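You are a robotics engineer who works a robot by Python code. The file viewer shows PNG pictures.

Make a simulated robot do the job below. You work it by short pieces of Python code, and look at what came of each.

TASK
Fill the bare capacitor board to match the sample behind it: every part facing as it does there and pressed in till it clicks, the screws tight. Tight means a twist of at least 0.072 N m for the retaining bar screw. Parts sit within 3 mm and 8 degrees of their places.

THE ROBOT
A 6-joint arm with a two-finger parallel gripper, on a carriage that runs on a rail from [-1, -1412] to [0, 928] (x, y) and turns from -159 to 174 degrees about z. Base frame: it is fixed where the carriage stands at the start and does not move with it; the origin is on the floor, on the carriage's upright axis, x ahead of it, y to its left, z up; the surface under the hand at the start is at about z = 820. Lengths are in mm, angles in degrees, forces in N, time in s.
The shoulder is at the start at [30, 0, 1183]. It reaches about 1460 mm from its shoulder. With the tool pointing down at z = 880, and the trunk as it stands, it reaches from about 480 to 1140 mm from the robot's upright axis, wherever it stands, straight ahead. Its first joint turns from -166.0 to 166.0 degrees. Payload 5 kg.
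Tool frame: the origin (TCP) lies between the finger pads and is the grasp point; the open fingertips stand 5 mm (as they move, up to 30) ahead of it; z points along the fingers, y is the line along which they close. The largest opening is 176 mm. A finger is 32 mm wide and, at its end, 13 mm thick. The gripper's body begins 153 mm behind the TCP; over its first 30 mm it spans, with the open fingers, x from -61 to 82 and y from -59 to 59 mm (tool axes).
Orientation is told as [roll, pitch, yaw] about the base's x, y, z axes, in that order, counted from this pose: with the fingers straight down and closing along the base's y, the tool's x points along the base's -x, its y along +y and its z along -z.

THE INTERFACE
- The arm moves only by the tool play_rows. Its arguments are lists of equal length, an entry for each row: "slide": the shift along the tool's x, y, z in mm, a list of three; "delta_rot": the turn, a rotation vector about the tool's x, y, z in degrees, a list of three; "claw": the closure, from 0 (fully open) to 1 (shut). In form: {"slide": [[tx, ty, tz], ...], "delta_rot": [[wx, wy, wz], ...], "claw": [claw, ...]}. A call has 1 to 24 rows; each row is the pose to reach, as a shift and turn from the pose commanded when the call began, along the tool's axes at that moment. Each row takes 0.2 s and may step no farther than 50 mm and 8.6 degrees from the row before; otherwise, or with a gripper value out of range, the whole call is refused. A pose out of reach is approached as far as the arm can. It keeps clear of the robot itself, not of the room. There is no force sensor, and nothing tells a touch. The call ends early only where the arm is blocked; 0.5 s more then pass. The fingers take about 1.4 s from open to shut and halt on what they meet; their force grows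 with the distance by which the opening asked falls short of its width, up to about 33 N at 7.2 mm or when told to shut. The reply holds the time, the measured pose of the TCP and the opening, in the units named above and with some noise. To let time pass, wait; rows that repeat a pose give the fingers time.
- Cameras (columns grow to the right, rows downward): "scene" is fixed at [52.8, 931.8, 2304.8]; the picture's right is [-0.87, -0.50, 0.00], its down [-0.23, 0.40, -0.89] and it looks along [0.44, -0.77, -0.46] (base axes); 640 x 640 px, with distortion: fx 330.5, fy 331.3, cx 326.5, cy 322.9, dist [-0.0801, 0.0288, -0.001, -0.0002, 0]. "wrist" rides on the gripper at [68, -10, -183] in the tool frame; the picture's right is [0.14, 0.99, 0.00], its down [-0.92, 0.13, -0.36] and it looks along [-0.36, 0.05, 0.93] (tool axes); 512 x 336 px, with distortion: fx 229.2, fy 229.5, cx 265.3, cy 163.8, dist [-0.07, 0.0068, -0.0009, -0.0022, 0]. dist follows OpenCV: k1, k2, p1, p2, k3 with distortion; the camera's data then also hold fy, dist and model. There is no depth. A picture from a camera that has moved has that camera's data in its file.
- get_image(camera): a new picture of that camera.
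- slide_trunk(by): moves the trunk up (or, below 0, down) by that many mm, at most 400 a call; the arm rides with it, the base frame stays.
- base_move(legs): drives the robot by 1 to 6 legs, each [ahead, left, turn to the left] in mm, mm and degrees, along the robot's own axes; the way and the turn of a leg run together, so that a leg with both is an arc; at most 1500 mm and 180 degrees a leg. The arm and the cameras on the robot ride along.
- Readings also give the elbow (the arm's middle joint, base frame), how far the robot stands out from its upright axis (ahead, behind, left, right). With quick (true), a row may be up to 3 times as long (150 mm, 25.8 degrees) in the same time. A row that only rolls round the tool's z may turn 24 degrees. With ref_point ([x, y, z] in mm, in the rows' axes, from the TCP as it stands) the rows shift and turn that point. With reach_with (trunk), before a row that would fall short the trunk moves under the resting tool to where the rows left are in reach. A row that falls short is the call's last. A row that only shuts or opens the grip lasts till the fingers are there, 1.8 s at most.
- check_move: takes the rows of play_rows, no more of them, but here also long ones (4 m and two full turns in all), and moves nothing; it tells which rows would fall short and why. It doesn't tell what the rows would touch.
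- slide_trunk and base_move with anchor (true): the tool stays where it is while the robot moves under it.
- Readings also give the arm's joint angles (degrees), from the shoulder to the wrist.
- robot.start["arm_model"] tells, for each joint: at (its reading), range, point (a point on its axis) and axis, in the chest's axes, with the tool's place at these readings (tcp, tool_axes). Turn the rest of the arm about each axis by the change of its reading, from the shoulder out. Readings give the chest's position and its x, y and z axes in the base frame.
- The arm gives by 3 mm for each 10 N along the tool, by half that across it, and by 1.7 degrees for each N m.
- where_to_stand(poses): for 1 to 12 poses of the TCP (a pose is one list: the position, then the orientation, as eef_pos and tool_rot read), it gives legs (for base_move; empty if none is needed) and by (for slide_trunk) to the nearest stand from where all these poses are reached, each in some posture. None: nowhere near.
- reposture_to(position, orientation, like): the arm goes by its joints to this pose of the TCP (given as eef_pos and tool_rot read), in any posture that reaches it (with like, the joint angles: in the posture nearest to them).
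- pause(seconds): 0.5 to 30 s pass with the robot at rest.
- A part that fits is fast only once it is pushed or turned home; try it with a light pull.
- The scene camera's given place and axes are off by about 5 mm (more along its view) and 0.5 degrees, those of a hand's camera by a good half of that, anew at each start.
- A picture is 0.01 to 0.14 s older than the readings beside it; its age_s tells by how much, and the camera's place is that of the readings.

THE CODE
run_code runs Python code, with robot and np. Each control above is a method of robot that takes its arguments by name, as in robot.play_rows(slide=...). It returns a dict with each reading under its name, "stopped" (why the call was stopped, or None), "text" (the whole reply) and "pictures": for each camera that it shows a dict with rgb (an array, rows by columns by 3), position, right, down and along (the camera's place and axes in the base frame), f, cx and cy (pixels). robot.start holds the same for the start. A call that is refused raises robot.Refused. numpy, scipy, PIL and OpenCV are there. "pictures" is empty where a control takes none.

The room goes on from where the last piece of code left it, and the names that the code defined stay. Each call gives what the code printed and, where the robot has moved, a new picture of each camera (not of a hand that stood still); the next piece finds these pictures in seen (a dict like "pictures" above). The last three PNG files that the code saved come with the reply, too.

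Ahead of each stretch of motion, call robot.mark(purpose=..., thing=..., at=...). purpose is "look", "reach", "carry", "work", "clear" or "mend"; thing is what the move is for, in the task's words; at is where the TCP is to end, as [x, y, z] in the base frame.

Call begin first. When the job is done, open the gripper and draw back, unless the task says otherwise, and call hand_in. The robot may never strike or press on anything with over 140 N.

Request:
begin()

```text
The code runs in /workdir/runs/start0.
time: 0.0
eef_pos: [663.3, -433.8, 1104.0]
tool_rot: [0.0, 0.0, 0.0]
grip_width: 175.9
joint angles: [34.4, 32.0, 0.0, 98.9, 0.0, 49.2, -34.3]
elbow: [343.9, -215.3, 1708.0]
trunk travel left (down, up): [-150.0, 200.0]
robot x, y, heading: [3.8, -0.5, 0.1]
stands out: [735.0, 247.0, 1158.0, 1642.0]
chest position: [0.4, 0.6, 1183.7]
chest axes: [[1.0, 0.0, 0.0], [0.0, 1.0, 0.0], [0.0, 0.0, 1.0]]
at 0 s; pictures: scene, wrist
```

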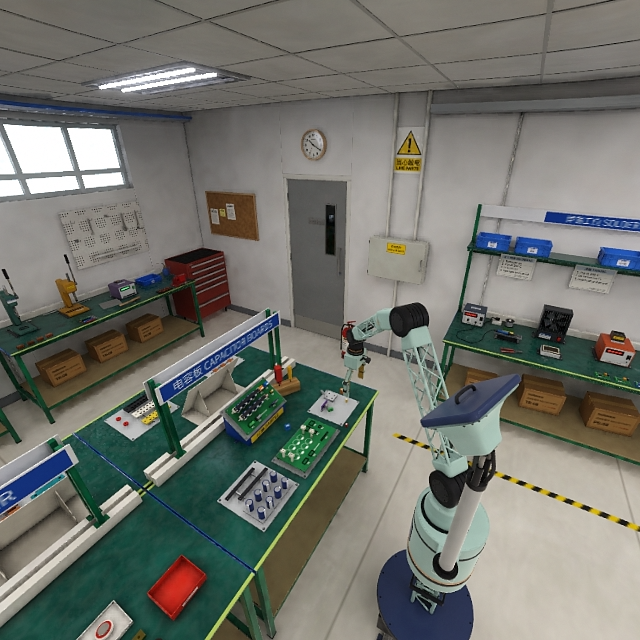

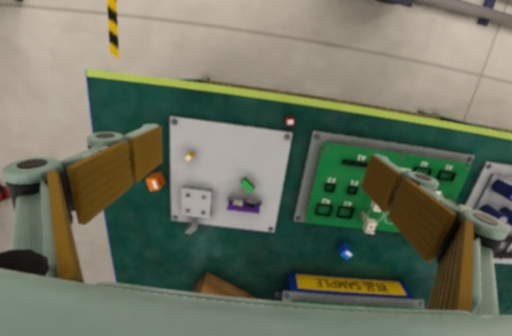

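```python
import json, cv2
from PIL import Image
for k,v in robot.start.items():
    if k!='pictures': print(k, ':', v)
for k,p in robot.start['pictures'].items():
    print(k, {a:b for a,b in p.items() if a!='rgb'})
sc=robot.start['pictures']['scene']['rgb']
Image.fromarray(sc[330:550,190:410]).resize((1320,1320),Image.LANCZOS).save('a.png')
w=robot.start['pictures']['wrist']['rgb']
Image.fromarray(w).resize((1536,1008),Image.LANCZOS).save('b.png')
```

```text
stopped : None
text : time: 0.0
eef_pos: [663.3, -433.8, 1104.0]
tool_rot: [0.0, 0.0, 0.0]
grip_width: 175.9
joint angles: [34.4, 32.0, 0.0, 98.9, 0.0, 49.2, -34.3]
elbow: [343.9, -215.3, 1708.0]
trunk travel left (down, up): [-150.0, 200.0]
robot x, y, heading: [3.8, -0.5, 0.1]
stands out: [735.0, 247.0, 1158.0, 1642.0]
chest position: [0.4, 0.6, 1183.7]
chest axes: [[1.0, 0.0, 0.0], [0.0, 1.0, 0.0], [0.0, 0.0, 1.0]]
time : 0.0
eef_pos : [663.3, -433.8, 1104.0]
tool_rot : [0.0, 0.0, 0.0]
grip_width : 175.9
joint angles : [34.4, 32.0, 0.0, 98.9, 0.0, 49.2, -34.3]
elbow : [343.9, -215.3, 1708.0]
trunk travel left (down, up) : [-150.0, 200.0]
robot x, y, heading : [3.8, -0.5, 0.1]
stands out : [735.0, 247.0, 1158.0, 1642.0]
chest position : [0.4, 0.6, 1183.7]
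chest axes : [[1.0, 0.0, 0.0], [0.0, 1.0, 0.0], [0.0, 0.0, 1.0]]
arm_model : {'at': [34.35, 31.97, 0.0, 98.86, -0.01, 49.18, -34.35], 'range': [[-164.0, 164.0], [-84.0, 118.0], [0.0, 0.0], [2.0, 147.0], [-164.0, 164.0], [-115.0, 115.0], [-172.0, 172.0]], 'point': [[30.0, 0.0, -178.0], [30.0, 0.0, 0.0], [115.2, -58.2, 165.3], [345.5, -215.6, 527.3], [463.8, -296.5, 462.9], [663.6, -433.1, 253.8], [663.6, -433.1, 183.8]], 'axis': [[0.0, 0.0, -1.0], [0.5643, 0.8256, 0.0], [0.0, 0.0, 0.0], [0.5643, 0.8256, 0.0], [0.6247, -0.427, -0.6538], [0.5642, 0.8256, -0.0001], [-0.0001, 0.0, -1.0]], 'slides': [False, False, False, False, False, False, False], 'tcp': [663.6, -433.1, -79.2], 'tool_axes': [[-1.0, 0.0, 0.0001], [0.0, 1.0, 0.0], [-0.0001, 0.0, -1.0]]}
scene {'position': array([  52.8,  931.8, 2304.8]), 'right': array([-0.8682, -0.4962,  0.    ]), 'down': array([-0.2273,  0.3976, -0.889 ]), 'along': array([ 0.4411, -0.7718, -0.458 ]), 'f': 330.5, 'cx': 326.5, 'cy': 322.9, 'fy': 331.3, 'dist': array([-0.0801,  0.0288, -0.001 , -0.0002,  0.    ]), 'model': 'radial', 'age_s': 0.047}
wrist {'position': array([ 595.8, -443. , 1288. ]), 'right': array([-1.392e-01,  9.903e-01, -1.000e-04]), 'down': array([0.9233, 0.1299, 0.3614]), 'along': array([ 0.358 ,  0.0501, -0.9325]), 'f': 229.2, 'cx': 265.3, 'cy': 163.8, 'fy': 229.5, 'dist': array([-0.07  ,  0.0068, -0.0009, -0.0022,  0.    ]), 'model': 'radial', 'age_s': 0.043}
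at 0 s; pictures: a.png, b.png
```

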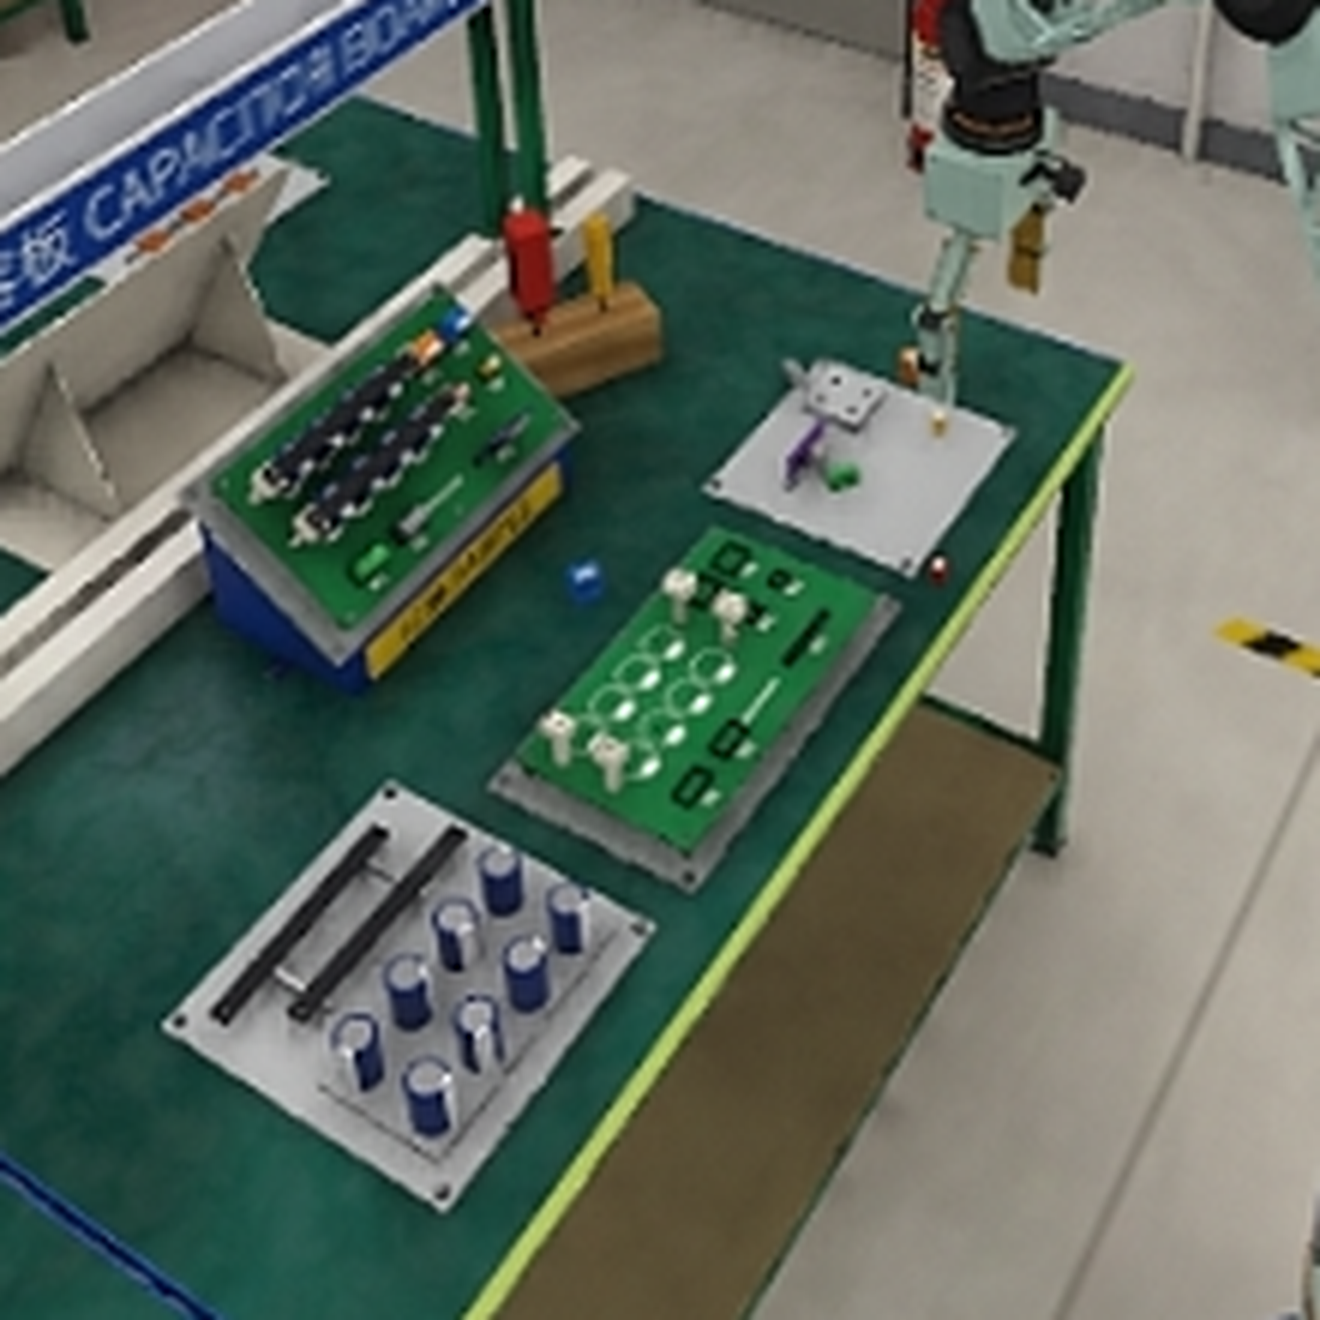

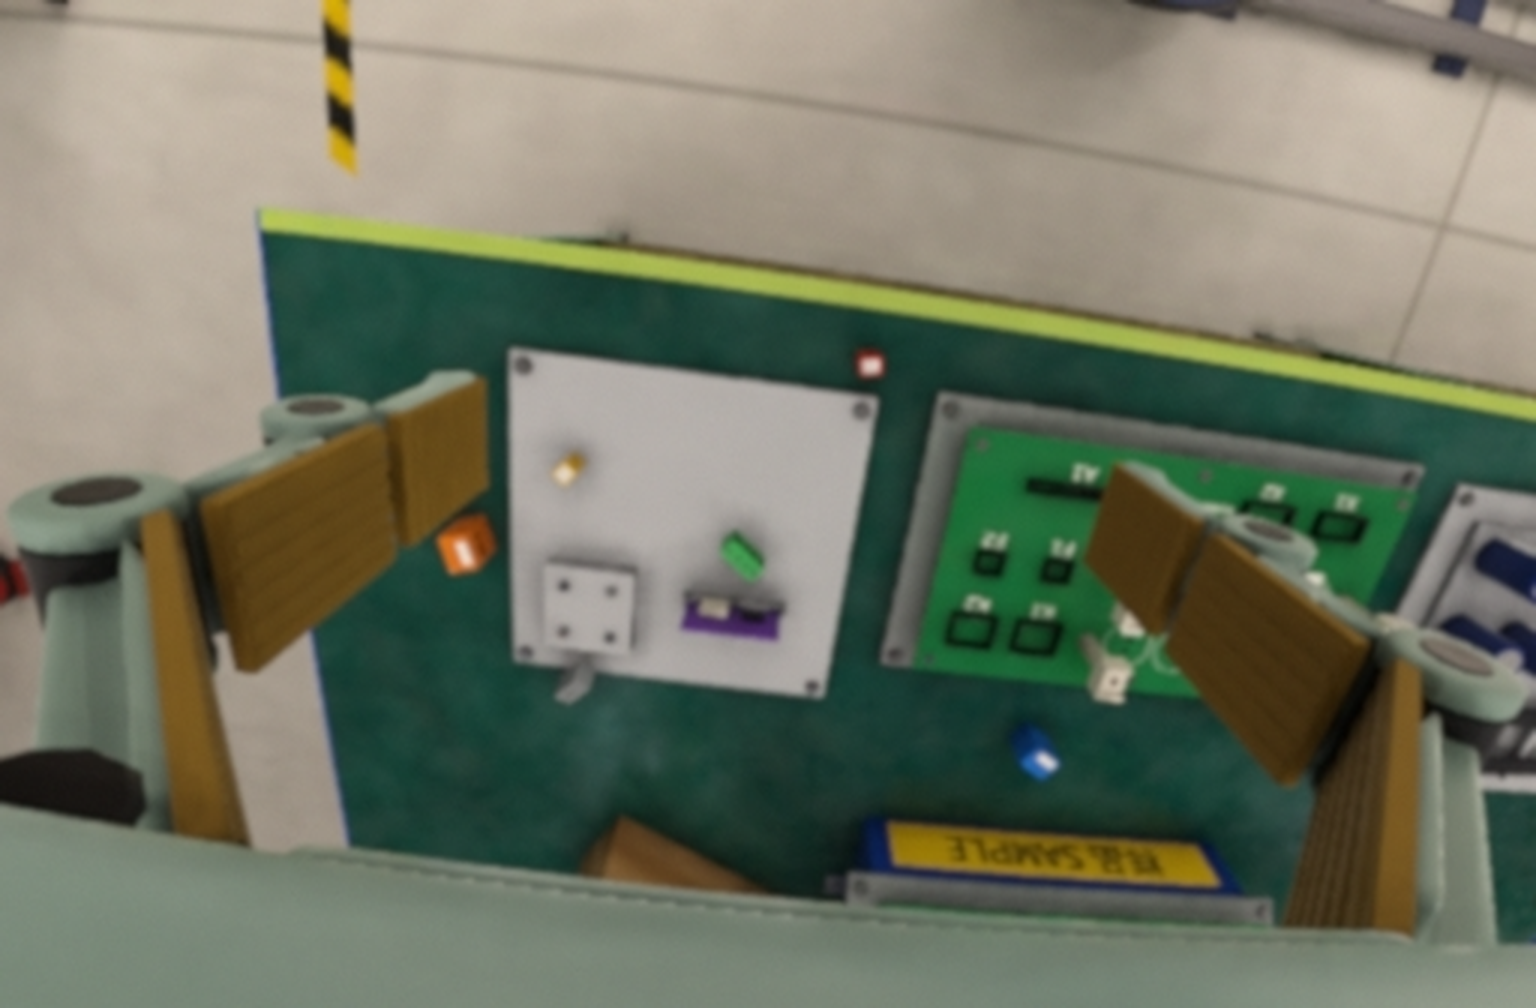

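```python
import time, os, pickle
print(os.getcwd(), os.listdir('.'))
lib = r'''
import numpy as np, cv2, time, pickle
from PIL import Image, ImageDraw
from scipy.spatial.transform import Rotation as Rot
from scipy.optimize import least_squares
R0=np.diag([-1.,1.,-1.])
def rpy2R(rpy): return Rot.from_euler('xyz',rpy,degrees=True).as_matrix()@R0
def R2rpy(R): return Rot.from_matrix(R@R0.T).as_euler('xyz',degrees=True)
def camR(c):
    M=np.array([c['right'],c['down'],c['along']],float)
    u,s,vt=np.linalg.svd(M); return u@vt
def proj(c,P):
    P=np.asarray(P,float); sh=P.shape[:-1]
    q=(P.reshape(-1,3)-c['position'])@camR(c).T
    x=q[:,0]/q[:,2]; y=q[:,1]/q[:,2]
    k1,k2,p1,p2,k3=c['dist']; r2=x*x+y*y
    d=1+k1*r2+k2*r2*r2+k3*r2**3
    xd=x*d+2*p1*x*y+p2*(r2+2*x*x); yd=y*d+p1*(r2+2*y*y)+2*p2*x*y
    return np.stack([c['f']*xd+c['cx'],c['fy']*yd+c['cy']],-1).reshape(sh+(2,))
def ray(c,uv):
    uv=np.asarray(uv,float); sh=uv.shape[:-1]; uv=uv.reshape(-1,2)
    xd=(uv[:,0]-c['cx'])/c['f']; yd=(uv[:,1]-c['cy'])/c['fy']
    k1,k2,p1,p2,k3=c['dist']; x=xd.copy(); y=yd.copy()
    for _ in range(30):
        r2=x*x+y*y; d=1+k1*r2+k2*r2*r2+k3*r2**3
        x=(xd-(2*p1*x*y+p2*(r2+2*x*x)))/d; y=(yd-(p1*(r2+2*y*y)+2*p2*x*y))/d
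    v=np.stack([x,y,np.ones_like(x)],-1)@camR(c)
    v/=np.linalg.norm(v,axis=1,keepdims=True)
    return v.reshape(sh+(3,))
def onz(c,uv,z):
    v=ray(c,uv); t=(z-c['position'][2])/v[...,2]
    return c['position']+v*t[...,None]
def tri(obs):
    A=np.zeros((3,3)); b=np.zeros(3)
    for c,uv in obs:
        v=ray(c,uv); M=np.eye(3)-np.outer(v,v); A+=M; b+=M@c['position']
    P=np.linalg.solve(A,b)
    return P,[np.round(proj(c,P)-uv,2) for c,uv in obs]
def ortho(c,x0,x1,y0,y1,z,s=3,grid=20,name=None,gain=1.0):
    # picture: up = +x, left = +y
    xs=x1-(np.arange(int((x1-x0)*s))+.5)/s; ys=y1-(np.arange(int((y1-y0)*s))+.5)/s
    X,Y=np.meshgrid(xs,ys,indexing='ij')
    uv=proj(c,np.stack([X,Y,np.full_like(X,z)],-1)).astype(np.float32)
    im=cv2.remap(np.asarray(c['rgb'],np.float32),uv[...,0],uv[...,1],cv2.INTER_CUBIC)
    im=np.clip(im*gain,0,255).astype(np.uint8)
    I=Image.fromarray(im); D=ImageDraw.Draw(I,'RGBA')
    if grid:
        for x in np.arange(np.ceil(x0/grid)*grid,x1,grid):
            r=(x1-x)*s; D.line([(0,r),(I.width,r)],fill=(255,255,0,50)); D.text((2,r-11),'%d'%x,fill=(255,60,255,255))
        for y in np.arange(np.ceil(y0/grid)*grid,y1,grid):
            q=(y1-y)*s; D.line([(q,0),(q,I.height)],fill=(255,255,0,50)); D.text((q+2,2),'%d'%y,fill=(255,60,255,255))
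    if name: I.save(name)
    return I
def crop(c,u0,u1,v0,v1,s=6,name=None,grid=10,gain=1.0,gamma=1.0,pts=None,lines=None):
    us=u0+(np.arange(int((u1-u0)*s))+.5)/s; vs=v0+(np.arange(int((v1-v0)*s))+.5)/s
    U,V=np.meshgrid(us,vs)
    im=cv2.remap(np.asarray(c['rgb'],np.float32),U.astype(np.float32),V.astype(np.float32),cv2.INTER_LANCZOS4)
    im=255*(np.clip(im*gain,0,255)/255)**gamma
    I=Image.fromarray(im.astype(np.uint8)); D=ImageDraw.Draw(I,'RGBA')
    if grid:
        for u in np.arange(np.ceil(u0/grid)*grid,u1,grid):
            q=(u-u0)*s; D.line([(q,0),(q,I.height)],fill=(255,255,0,40)); D.text((q+2,2),'%d'%u,fill=(255,60,255,255))
        for v in np.arange(np.ceil(v0/grid)*grid,v1,grid):
            r=(v-v0)*s; D.line([(0,r),(I.width,r)],fill=(255,255,0,40)); D.text((2,r-11),'%d'%v,fill=(255,60,255,255))
    if pts is not None:
        for uv in proj(c,np.asarray(pts,float).reshape(-1,3)):
            q,r=(uv[0]-u0)*s,(uv[1]-v0)*s
            D.line([(q-5,r),(q+5,r)],fill=(255,0,0,255)); D.line([(q,r-5),(q,r+5)],fill=(255,0,0,255))
    if lines is not None:
        for L in lines:
            uv=proj(c,np.asarray(L,float)); D.line([((a-u0)*s,(b-v0)*s) for a,b in uv],fill=(255,0,0,200))
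    if name: I.save(name)
    return I
'''
open('lib.py','w').write(lib); exec(lib)
r=robot.get_image(camera='wrist'); print(r.keys()); print(r['text'])
def snap(cam='wrist',n=8):
    rs=[robot.get_image(camera=cam) for _ in range(n)]
    ps=[r['pictures'][cam] for r in rs]
    c=dict(ps[0]); c['rgb']=np.mean([p['rgb'].astype(np.float32) for p in ps],0)
    for k in ['position','right','down','along']: c[k]=np.mean([p[k] for p in ps],0)
    c['sd']=np.std([p['position'] for p in ps],0)
    if 'eef_pos' in rs[0]:
        c['tcp']=np.mean([r['eef_pos'] for r in rs],0)
        c['R']=Rot.from_matrix([rpy2R(r['tool_rot']) for r in rs]).mean().as_matrix()
        c['w']=np.mean([r['grip_width'] for r in rs])
    return c
t=time.time(); V={}
V['w0']=snap(); V['s0']=snap('scene',12); print(time.time()-t)
print({k:v for k,v in V['w0'].items() if k!='rgb'})
ortho(V['w0'],480,950,-650,300,825,s=1.6,grid=50,name='a.png')
ortho(V['s0'],450,1200,-700,450,825,s=1.3,grid=50,name='b.png')
crop(V['s0'],210,310,355,455,s=13,name='c.png',grid=0)
```

```text
/workdir/runs/start0 ['now.json', '.link', '.new', 'a.png', '.mark', '.shown', 'printed.txt', 'pics', 'b.png']
dict_keys(['stopped', 'text', 'taken', 'pictures'])
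taken
11.436793327331543
{'position': array([ 595.8, -443. , 1288. ]), 'right': array([-1.392e-01,  9.903e-01, -1.000e-04]), 'down': array([0.9233, 0.1299, 0.3614]), 'along': array([ 0.358 ,  0.0501, -0.9325]), 'f': 229.2, 'cx': 265.3, 'cy': 163.8, 'fy': 229.5, 'dist': array([-0.07  ,  0.0068, -0.0009, -0.0022,  0.    ]), 'model': 'radial', 'age_s': 0.043, 'sd': array([1.13686838e-13, 0.00000000e+00, 0.00000000e+00])}
at 0 s; pictures: a.png, b.png, c.png
```

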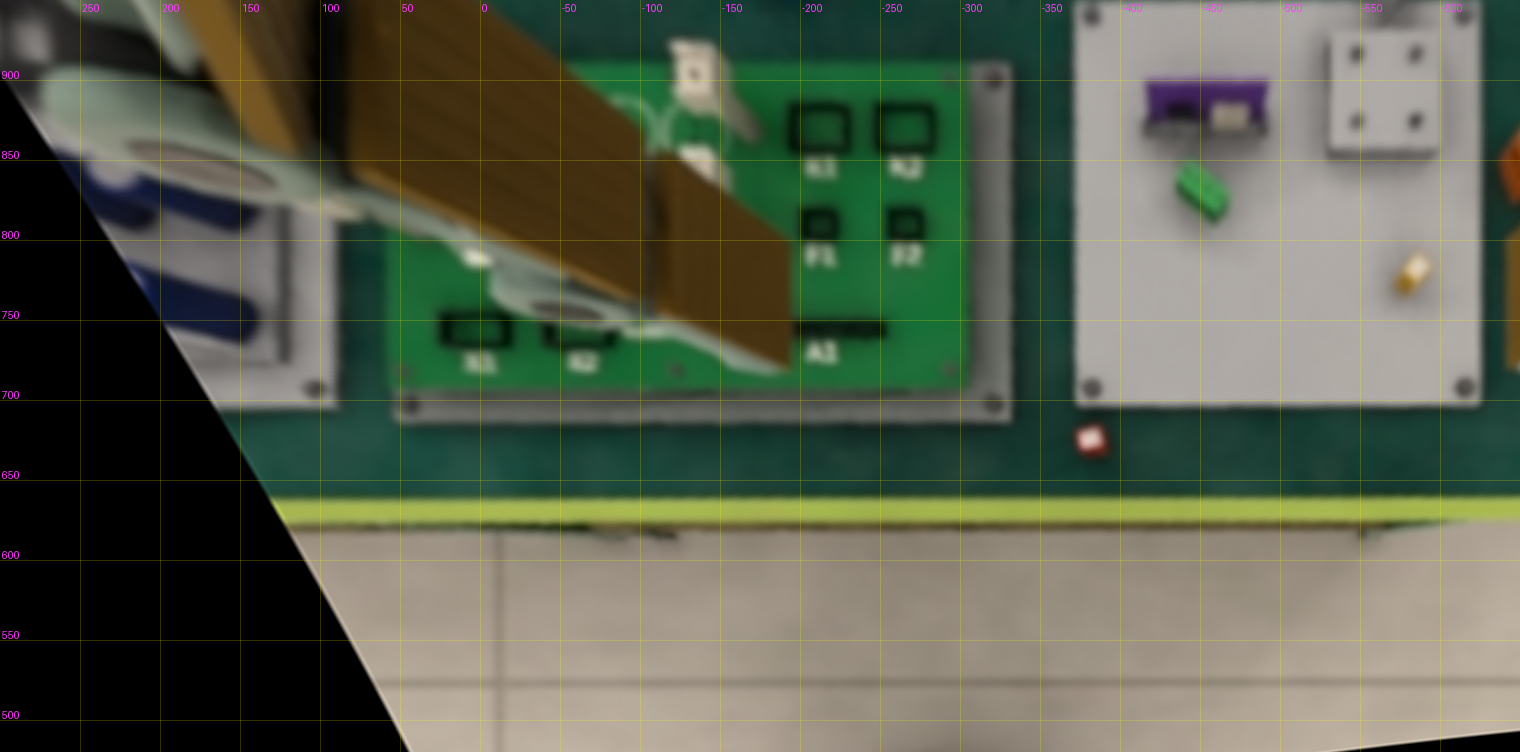

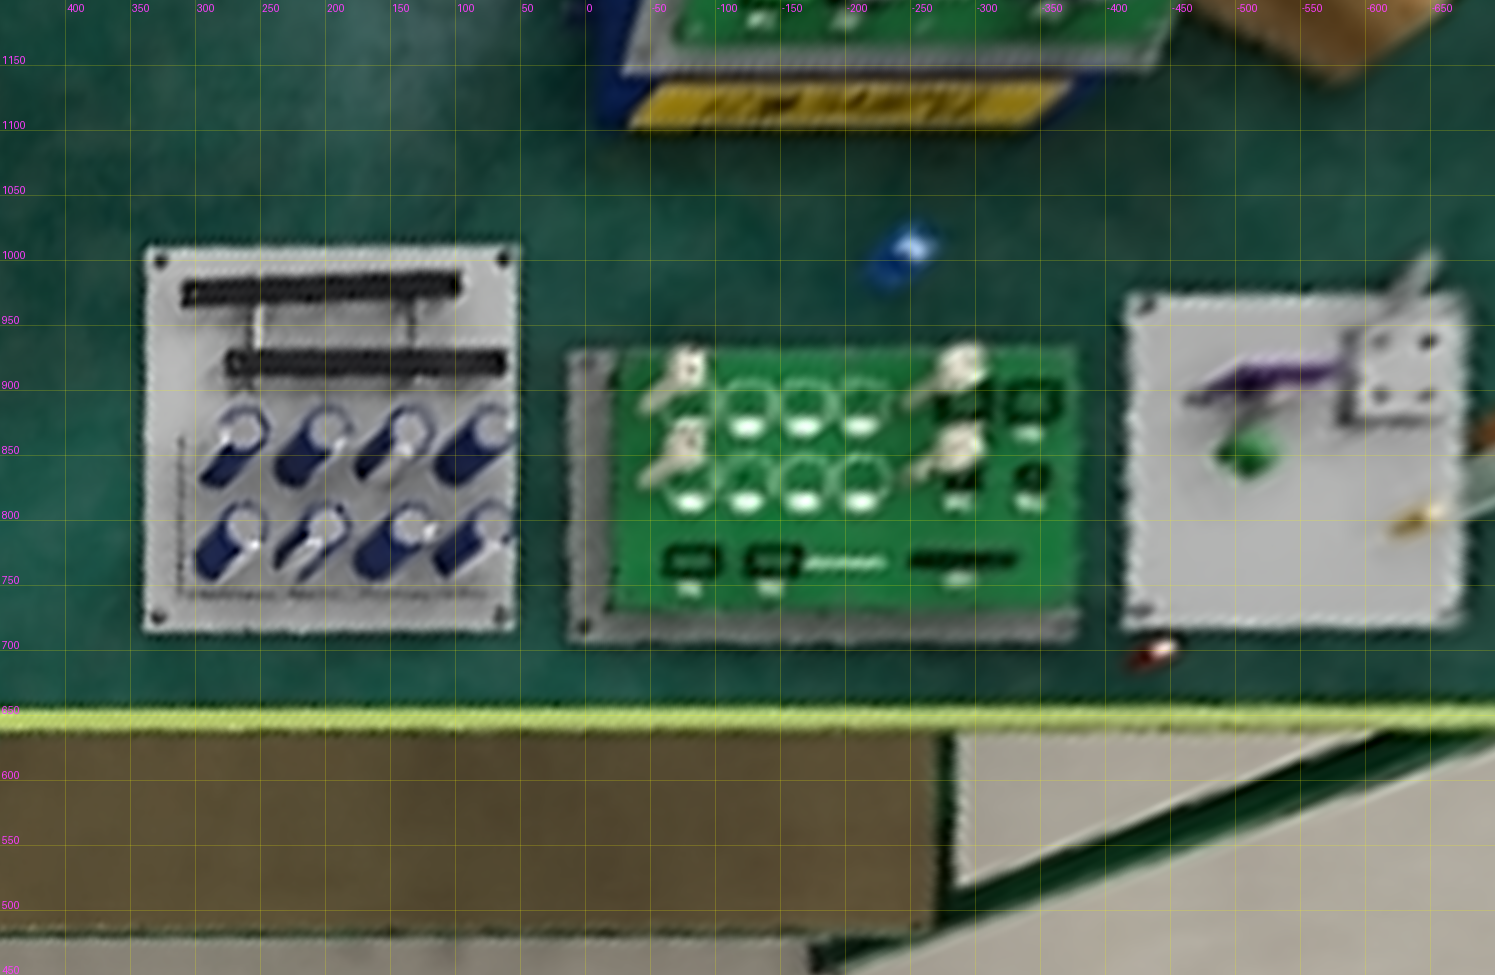

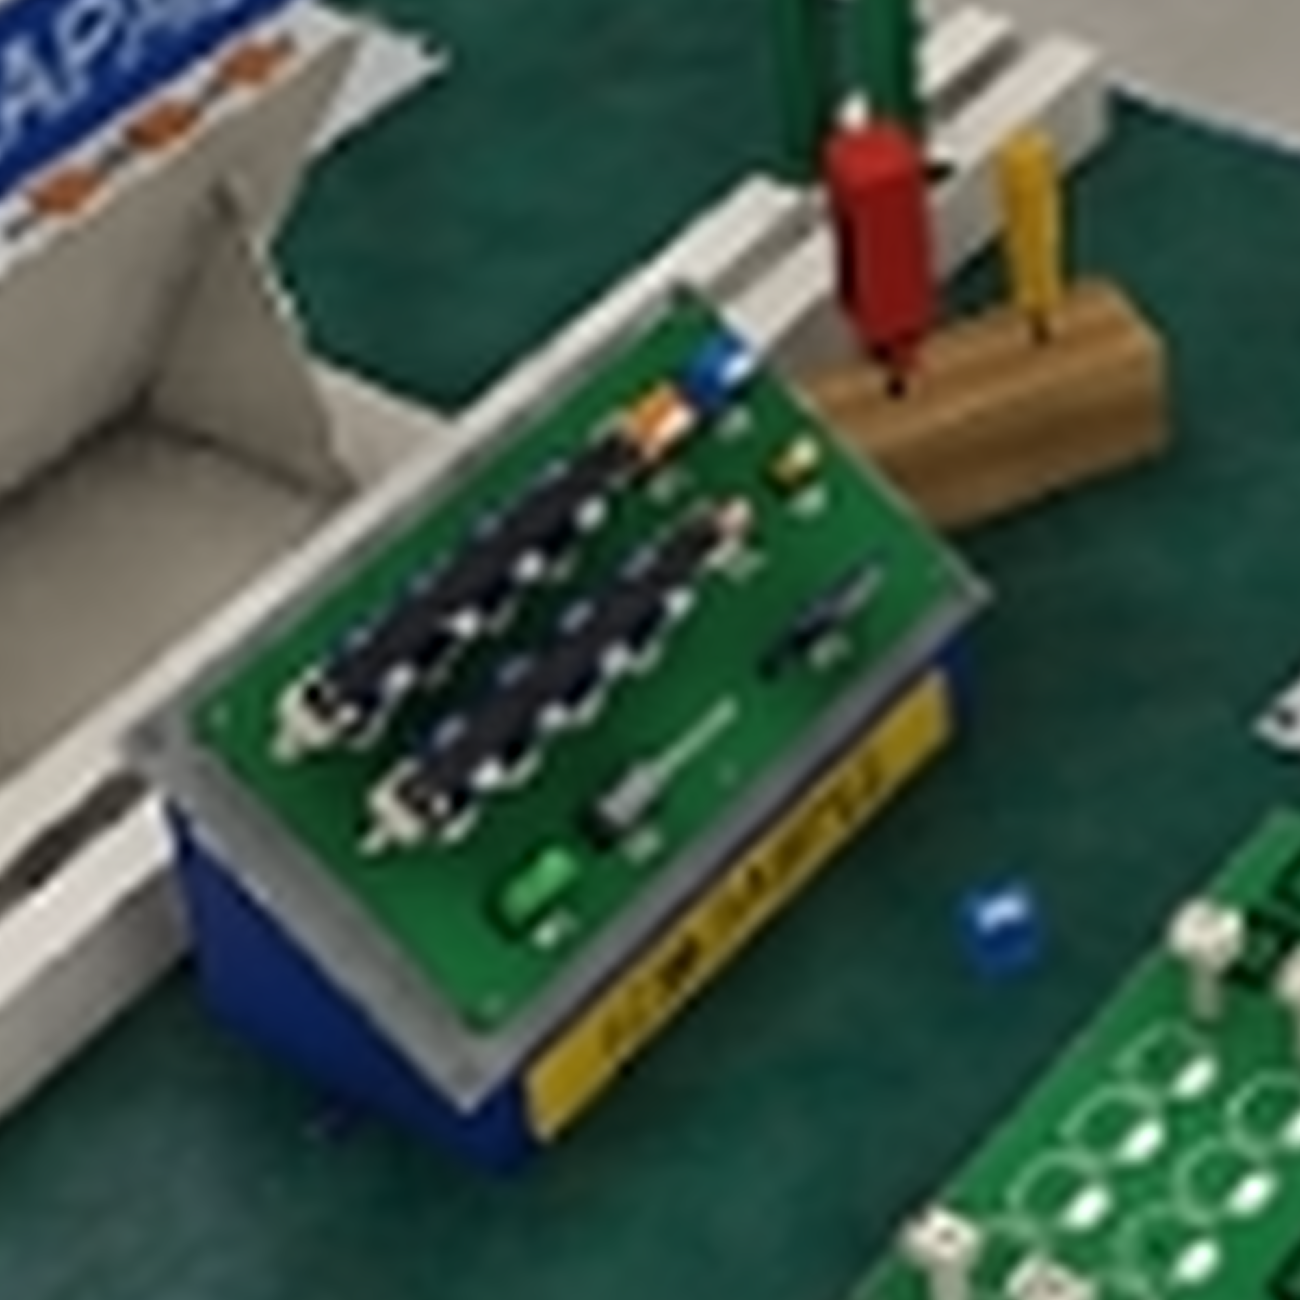

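```python
a=robot.get_image(camera='wrist')['pictures']['wrist']; b=robot.get_image(camera='wrist')['pictures']['wrist']
print('diff',np.abs(a['rgb'].astype(float)-b['rgb']).mean(), np.abs(a['rgb'].astype(float)-robot.start['pictures']['wrist']['rgb']).mean())
s0=V['s0']; w0=V['w0']
def S(u,v): return np.array([190+u/6-.5,330+v/6-.5])
def W(u,v): return np.array([u/3-.5,v/3-.5])
for n,su,wu in [('tray sc',S(907,564),W(861,410)),('tray sc2',S(715,484),W(813,686)),('table corner',S(1131,367),W(260,210)),('blue',S(585,573),W(1043,764)),('red',S(938,565),W(871,365))]:
    print(n,tri([(s0,su),(w0,wu)]))
for z in [820,850]:
    print(z,'post',onz(s0,[276,373],z+30),'block',onz(s0,S(660,360),z),'wedge FL',onz(s0,S(352,697),z))
    print(' wrist block', onz(w0,W(625,818),z), onz(w0,W(868,820),z))
crop(s0,130,330,290,490,s=6,name='a.png')
crop(s0,260,310,355,405,s=20,name='b.png',grid=0)
```

```text
diff 2.3586483909970237 5.931336418030754
tray sc (array([ 702.28571683, -387.44836422,  870.01535943]), [array([0.98, 0.43]), array([0.18, 3.4 ])])
tray sc2 (array([ 925.88481304, -387.36457739,  864.67963456]), [array([1.36, 1.64]), array([-1.18,  5.87])])
table corner (array([ 617.0869859 , -730.28487883,  912.61428561]), [array([-0.79,  0.32]), array([-3.06, -2.97])])
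blue (array([ 960.05088588, -200.72458214,  882.38513676]), [array([1.11, 1.48]), array([-0.68,  4.75])])
red (array([ 669.72458124, -388.2547757 ,  884.81391811]), [array([0.82, 0.28]), array([0.26, 2.89])])
820 post [1377.01840225 -626.82068378  850.        ] block [1139.20607314 -584.10089054  820.        ] wedge FL [1110.05196361   -9.56530606  820.        ]
 wrist block [1113.45872753 -529.3786832   820.        ] [1084.05697322 -308.85713326  820.        ]
850 post [1349.71117647 -594.67975683  880.        ] block [1117.2555194  -553.47250509  850.        ] wedge FL [1088.69046111    9.45473649  850.        ]
 wrist block [1080.27547576 -523.84158812  850.        ] [1052.7584493  -317.45603497  850.        ]
at 0 s; pictures: a.png, b.png
```

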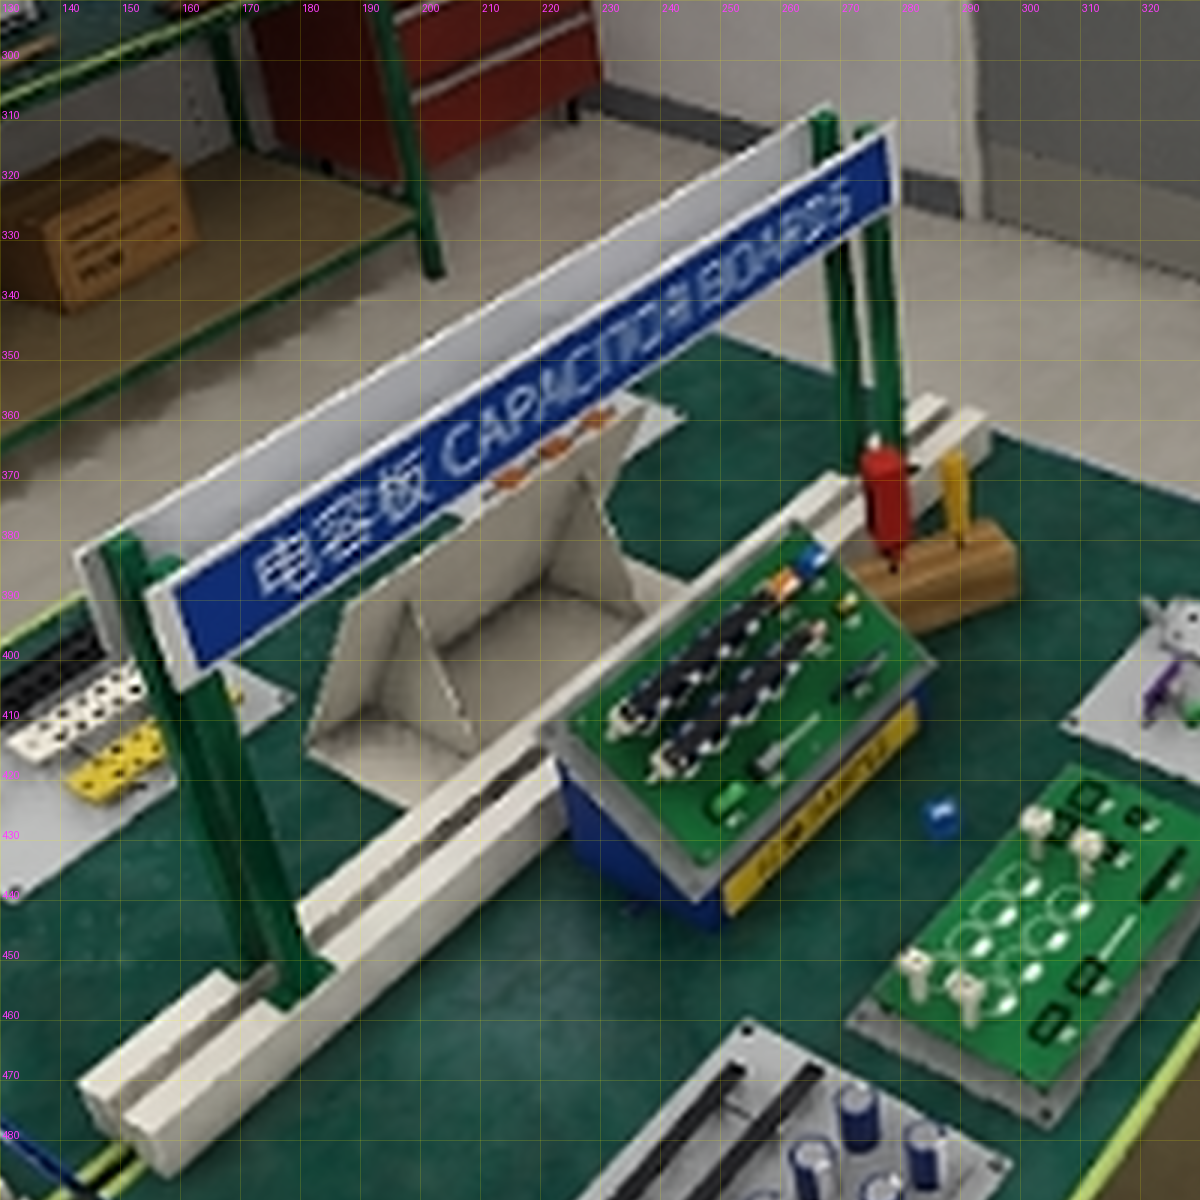

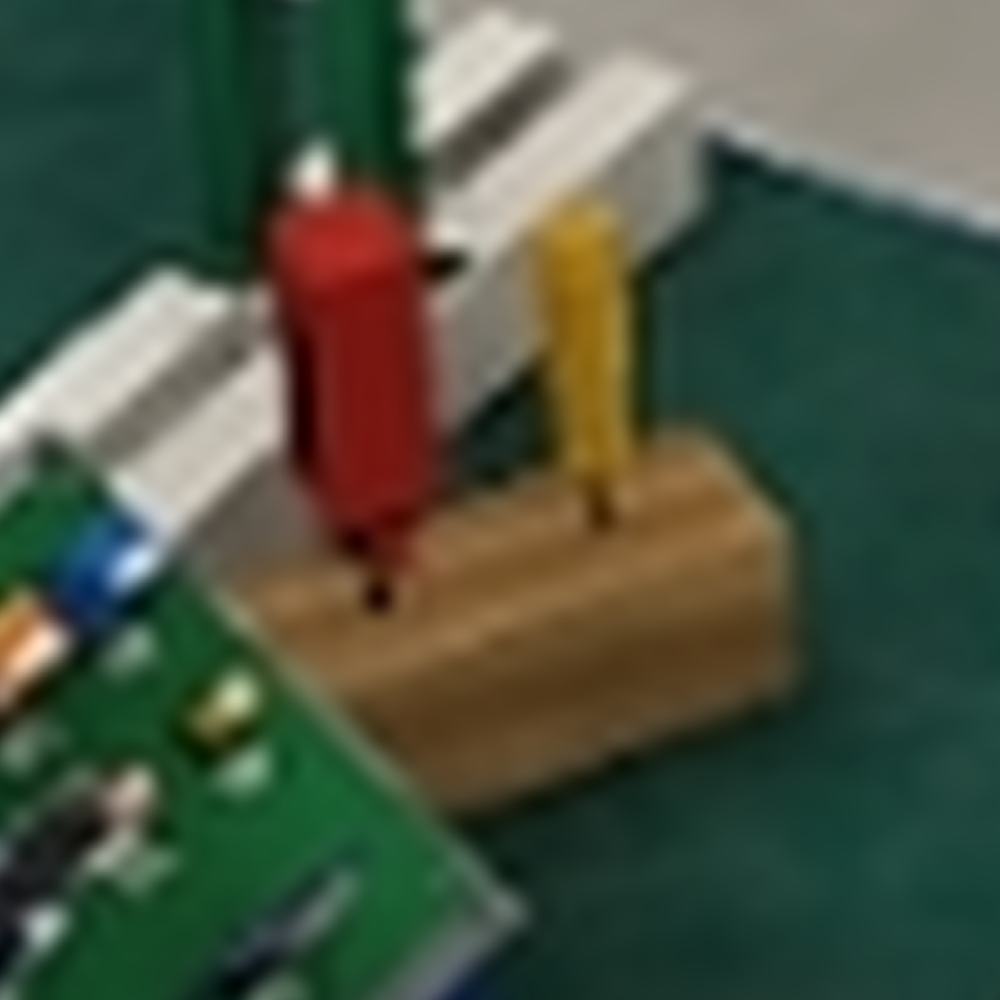

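```python
lib2 = r'''
from scipy.spatial.transform import Slerp
class St: pass
def Ry(yaw=0,pitch=0,roll=0): return rpy2R([roll,pitch,yaw])
def plan(wps,acc=16.,wrow=8.0,wroll=22.):
    # wps: dicts p, R (or yaw: unwrapped, for a tool that points down), v (mm per row), r (blend radius), claw (set when the leg begins), at (fraction of leg)
    P=[st.p.copy()]; Rs=[st.R.copy()]; vs=[]; cl=[]; rr=[0]
    for w in wps:
        P.append(np.array(w.get('p',P[-1]),float)); Rs.append(w.get('R',Rs[-1])); vs.append(w.get('v',46.)); rr.append(w.get('r',40.))
    n=len(wps); rr[-1]=0
    L=[np.linalg.norm(P[i+1]-P[i]) for i in range(n)]
    rv=[Rot.from_matrix(Rs[i].T@Rs[i+1]).as_rotvec() for i in range(n)]
    for i,w in enumerate(wps):
        if 'turn' in w:
            a=np.linalg.norm(rv[i])
            if a>1e-6 and np.sign(-rv[i][2])!=np.sign(w['turn']): rv[i]=rv[i]*(a-2*np.pi)/a
    N=400; pts=[]; rots=[]; vm=[]; leg=[]
    def lin(i,t): return P[i]+(P[i+1]-P[i])*t
    br=[0]+[min(rr[i],L[i-1]*.5 if i>1 else L[i-1]*.9,L[i]*.5 if i<n-1 else L[i]*.9) for i in range(1,n)]+[0]
    for i in range(n):
        for t in np.arange(N)/N:
            d=t*L[i]; p=lin(i,t)
            if br[i]>0 and d<br[i]:
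                s=.5+.5*d/br[i]; A=lin(i-1,1-br[i]/L[i-1]); B=lin(i,br[i]/L[i]); p=(1-s)**2*A+2*s*(1-s)*P[i]+s*s*B
            elif br[i+1]>0 and L[i]-d<br[i+1]:
                s=.5-.5*(L[i]-d)/br[i+1]; A=lin(i,1-br[i+1]/L[i]); B=lin(i+1,br[i+1]/L[i+1]); p=(1-s)**2*A+2*s*(1-s)*P[i+1]+s*s*B
            pts.append(p); rots.append(Rs[i]@Rot.from_rotvec(rv[i]*t).as_matrix()); vm.append(vs[i]); leg.append(i+t)
    pts.append(P[-1]); rots.append(Rs[-1]); vm.append(vs[-1]); leg.append(n)
    pts=np.array(pts); RR=Rot.from_matrix(np.array(rots)); vm=np.array(vm); leg=np.array(leg)
    dp=np.linalg.norm(np.diff(pts,axis=0),axis=1); da=np.degrees((RR[:-1].inv()*RR[1:]).magnitude())
    ds=np.maximum(np.maximum(dp,da*46./wrow),1e-6)
    lim=np.minimum(46.,vm[:-1]*ds/np.maximum(dp,1e-9))
    v=np.r_[0,np.minimum(lim[:-1],lim[1:]),0]
    for k in range(len(ds)): v[k+1]=min(v[k+1],np.sqrt(v[k]**2+2*acc*ds[k]))
    for k in range(len(ds))[::-1]: v[k]=min(v[k],np.sqrt(v[k+1]**2+2*acc*ds[k]))
    T=np.r_[0,np.cumsum(2*ds/np.maximum(v[:-1]+v[1:],1e-9))]
    m=max(1,int(np.ceil(T[-1]-1e-6))); ts=np.arange(1,m+1)*T[-1]/m; ts[-1]=T[-1]
    idx=np.interp(ts,T,np.arange(len(T)))
    pp=np.stack([np.interp(idx,np.arange(len(T)),pts[:,k]) for k in range(3)],1)
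    RQ=Slerp(np.arange(len(T)),RR)(idx).as_matrix(); lg=np.interp(idx,np.arange(len(T)),leg)
    rows=[]
    for k in range(m):
        c=st.claw
        for i,w in enumerate(wps):
            if 'claw' in w and lg[k]>=i+w.get('at',0)-1e-9 and lg[k]>i: c=w['claw']
        rows.append((pp[k],RQ[k],c))
    return rows
def rel(rows):
    return dict(slide=[(st.R.T@(p-st.p)).tolist() for p,R,c in rows],
                delta_rot=[np.degrees(Rot.from_matrix(st.R.T@R).as_rotvec()).tolist() for p,R,c in rows],
                claw=[float(c) for p,R,c in rows])
def note(r,show=True):
    st.r=r; st.log.append(dict(cmd=st.p.copy(),R=st.R.copy(),claw=st.claw,pos=np.array(r['eef_pos']),rot=np.array(r['tool_rot']),w=r['grip_width'],t=r['time'],j=r['joint angles']))
    if show: print('t',r['time'],'cmd',np.round(st.p,1),np.round(R2rpy(st.R),1),'| meas',r['eef_pos'],r['tool_rot'],'d',np.round(np.array(r['eef_pos'])-st.p,1),'w',r['grip_width'],'j',r['joint angles'],'STOP '+str(r['stopped']) if r['stopped'] else '')
def play(rows,show=True,**kw):
    k=0; nch=int(np.ceil(len(rows)/24)); per=int(np.ceil(len(rows)/nch))
    while k<len(rows):
        ch=rows[k:k+per]; k+=per
        r=robot.play_rows(**rel(ch),**kw)
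        st.p,st.R,st.claw=np.array(ch[-1][0],float),ch[-1][1].copy(),ch[-1][2]
        note(r,show and (k>=len(rows) or r['stopped']))
        if r['stopped']:
            print(r['text']); raise RuntimeError('stopped')
    return r
def go(wps,show=True,hold=0,**kw):
    rows=plan(wps,**kw); rows+= [rows[-1]]*hold
    return play(rows,show)
def chk(wps):
    rows=plan(wps); k=max(1,int(np.ceil(len(rows)/24))); rows2=rows[::-1][::k][::-1]
    r=robot.check_move(**rel(rows2)); print(len(rows),'rows:',r['text'])
def grip(c,show=True): return play([(st.p.copy(),st.R.copy(),c)],show)
def snap(cam='wrist',n=6):
    ps=[robot.get_image(camera=cam)['pictures'][cam] for _ in range(n)]
    c=dict(ps[-1]); c['rgb']=np.mean([p['rgb'].astype(np.float32) for p in ps],0)
    for k in ['position','right','down','along']: c[k]=np.mean([p[k] for p in ps],0)
    c['sd']=np.std([p['position'] for p in ps],0)
    c['cmd']=st.p.copy(); c['cmdR']=st.R.copy(); c['claw']=st.claw
    c['tcp']=np.array(st.r['eef_pos']); c['R']=rpy2R(st.r['tool_rot']); c['w']=st.r['grip_width']; c['j']=st.r['joint angles']
    return c
def full(c,name='a.png',s=3,**kw): return crop(c,-.5,511.5,-.5,335.5,s=s,name=name,grid=kw.pop('grid',0),**kw)
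'''
open('lib2.py','w').write(lib2); exec(lib2)
st=St(); st.p=np.array([663.6,-433.3,1104.5]); st.R=Ry(); st.claw=0.; st.log=[]; st.r=robot.start
for k in ['w0']:
    V[k].update(cmd=st.p.copy(),cmdR=st.R.copy(),claw=0,tcp=np.array(robot.start['eef_pos']),R=Ry(),w=175.9)
w=[dict(p=[900,-440,1060],R=Ry(0,-15))]
chk(w)
robot.mark(purpose='look',thing='sample board and loose parts',at=[900,-440,1060])
go(w)
V['w1']=snap(); c=V['w1']; print(c['position'],c['sd'],c['R'].T@(c['position']-c['tcp']))
full(c)
```

```text
9 rows: every row is in reach
t 2.5 cmd [ 900. -440. 1060.] [  0. -15.   0.] | meas [899.3, -440.1, 1057.4] [-0.1, -15.0, 0.1] d [-0.7 -0.1 -2.6] w 175.9 j [29.3, 44.6, 0.0, 80.7, 10.8, 42.1, -36.7] 
[ 786.1 -448.7 1217.9] [0.00000000e+00 0.00000000e+00 2.27373675e-13] [  67.81667863   -8.72412498 -184.3183055 ]
at 2 s; pictures: scene, wrist, a.png
```

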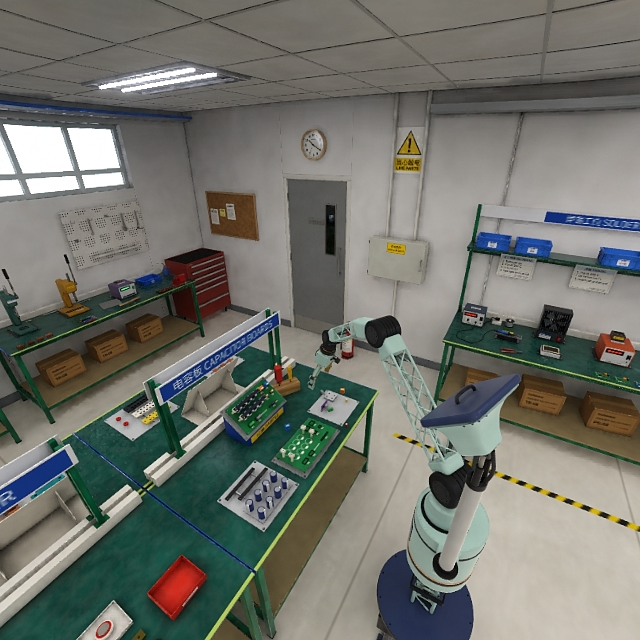

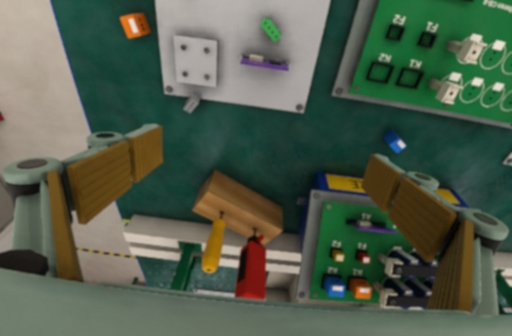

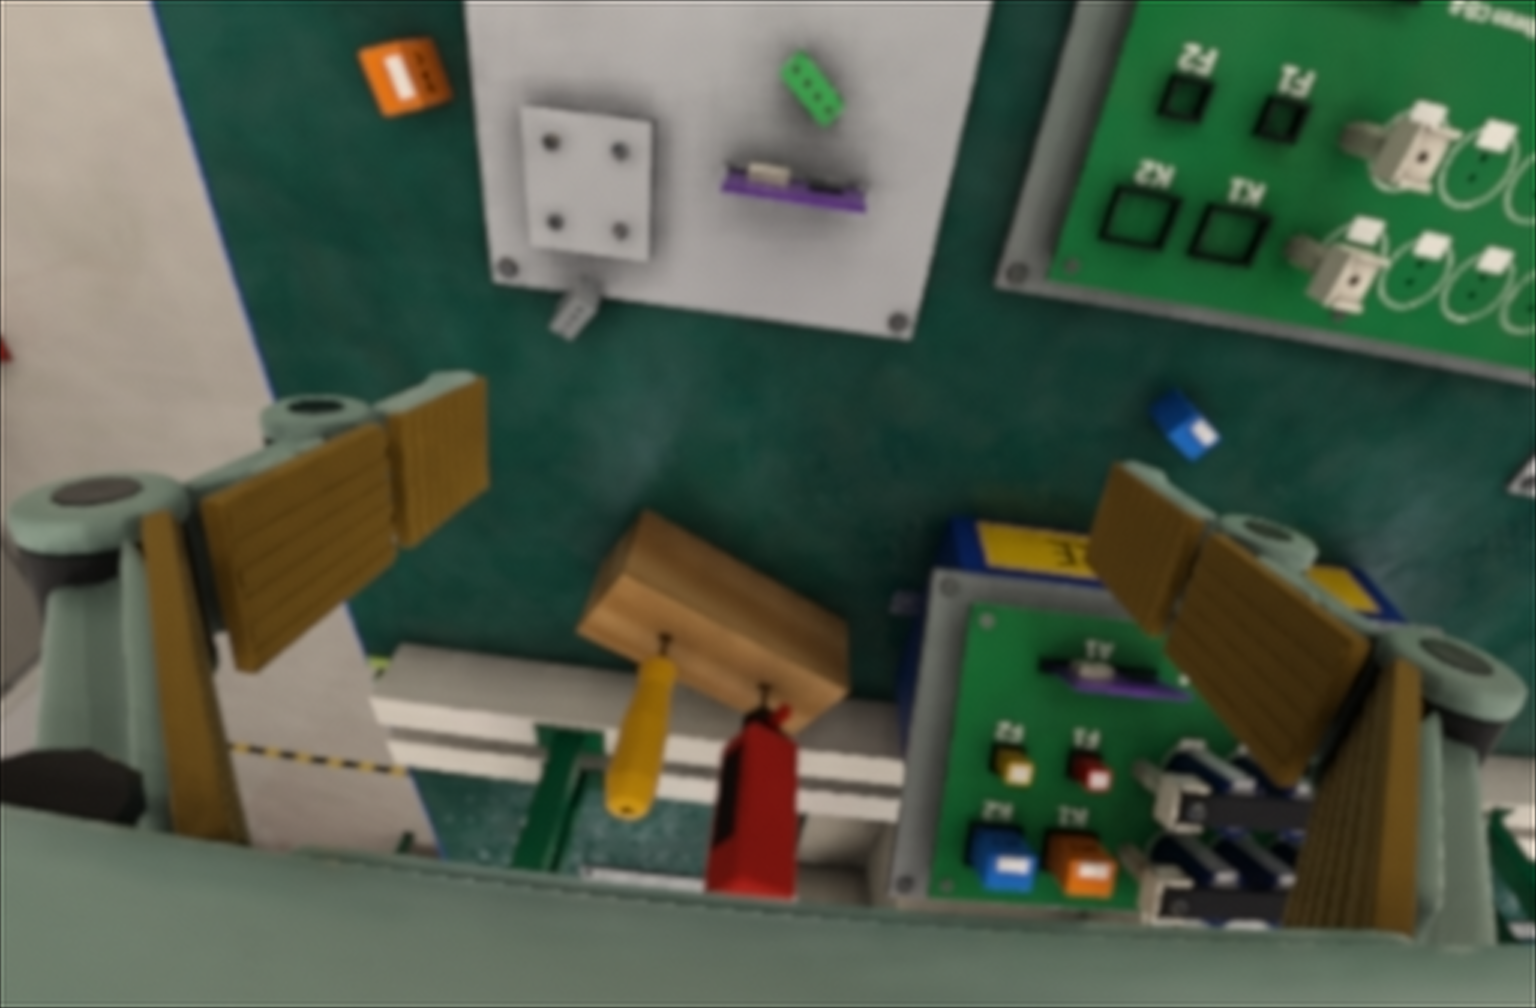

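```python
w1=V['w1']
for n,a,b in [('tray sc FR',W(525,653),W(507,267)),('tray sc FL',W(813,686),W(898,321)),('screw1',W(563,585),W(551,142)),('screw2',W(611,591),W(620,150)),('screw3',W(563,631),W(555,221)),('screw4',W(609,637),W(620,231)),
  ('plate sc',W(895,655),W(1017,272)),('pcb hole',W(927,659),W(1072,265)),('post',W(1113,681),W(1354,280)),('blue',W(1043,764),W(1204,433)),('orange',W(464,550),W(400,76)),('green',W(743,558),W(811,90)),
  ('sample sc',W(860,888),W(950,585)),('block',W(625,818),W(648,511)),('K2',W(971,630),W(1140,219)),('K1',W(1036,638),W(1230,235))]:
    P,e=tri([(w0,a),(w1,b)]); print(n,np.round(P,1),e)
V['s1']=snap('scene',8); s1=V['s1']
for n,a,b in [('yellow top',[289,366.0],W(627,806)),('yellow hole',[290,380.8],W(665,638)),('red hole',[278.9,385],W(766,689)),('sample BR sc',[262.3,377.7],W(905,883)),('sample FR sc',[284.7,400.3],W(950,585))]:
    P,e=tri([(s0,np.array(a)),(w1,b)]); print(n,np.round(P,1),e)
crop(w1,180,400,160,320,s=6,name='a.png',grid=0)
```

```text
tray sc FR [ 933.6 -611.6  834.6] [array([ 0.32, -0.07]), array([-0.44,  0.06])]
tray sc FL [ 933.2 -383.   832.7] [array([-0.03, -0.01]), array([0.04, 0.01])]
screw1 [ 860.7 -578.2  846.2] [array([ 0.46, -0.05]), array([-0.66,  0.02])]
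screw2 [ 859.7 -542.6  847.8] [array([ 0.39, -0.02]), array([-0.56, -0.02])]
screw3 [ 899.8 -577.7  847.2] [array([ 0.36, -0.05]), array([-0.5 ,  0.03])]
screw4 [ 900.7 -543.1  846.2] [array([ 0.36, -0.03]), array([-0.5, -0. ])]
plate sc [ 893.1 -324.2  835.9] [array([-0., -0.]), array([0.01, 0.  ])]
pcb hole [ 877.8 -305.5  860.1] [array([0.25, 0.14]), array([-0.36, -0.18])]
post [ 849.2 -188.9  905.9] [array([0.09, 0.07]), array([-0.13, -0.09])]
blue [ 956.7 -195.8  870.1] [array([0.07, 0.06]), array([-0.09, -0.07])]
orange [ 837.6 -646.7  855.3] [array([ 0.29, -0.06]), array([-0.43,  0.05])]
green [ 820.3 -450.9  846.1] [array([-0.03, -0.  ]), array([0.04, 0.01])]
sample sc [1066.1 -326.6  907.4] [array([0.01, 0.01]), array([-0.02, -0.01])]
block [1099.1 -527.4  833.1] [array([-0.15,  0.02]), array([ 0.19, -0.01])]
K2 [ 850.1 -278.2  857.9] [array([0.13, 0.08]), array([-0.2, -0.1])]
K1 [ 849.  -229.7  860.4] [array([-0., -0.]), array([0., 0.])]
yellow top [1158.1 -506.9 1039. ] [array([0.29, 2.71]), array([-6.66, 10.1 ])]
yellow hole [1149.  -503.5  926.3] [array([1.01, 2.31]), array([-3.4,  8.2])]
red hole [1189.7 -431.9  924.3] [array([0.9, 2.2]), array([-2.82,  7.22])]
sample BR sc [1238.6 -330.7 1028.3] [array([0.57, 2.65]), array([-3.59,  8.81])]
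sample FR sc [1066.9 -331.5  925.5] [array([1.24, 1.65]), array([-1.44,  7.06])]
at 2 s; pictures: a.png
```

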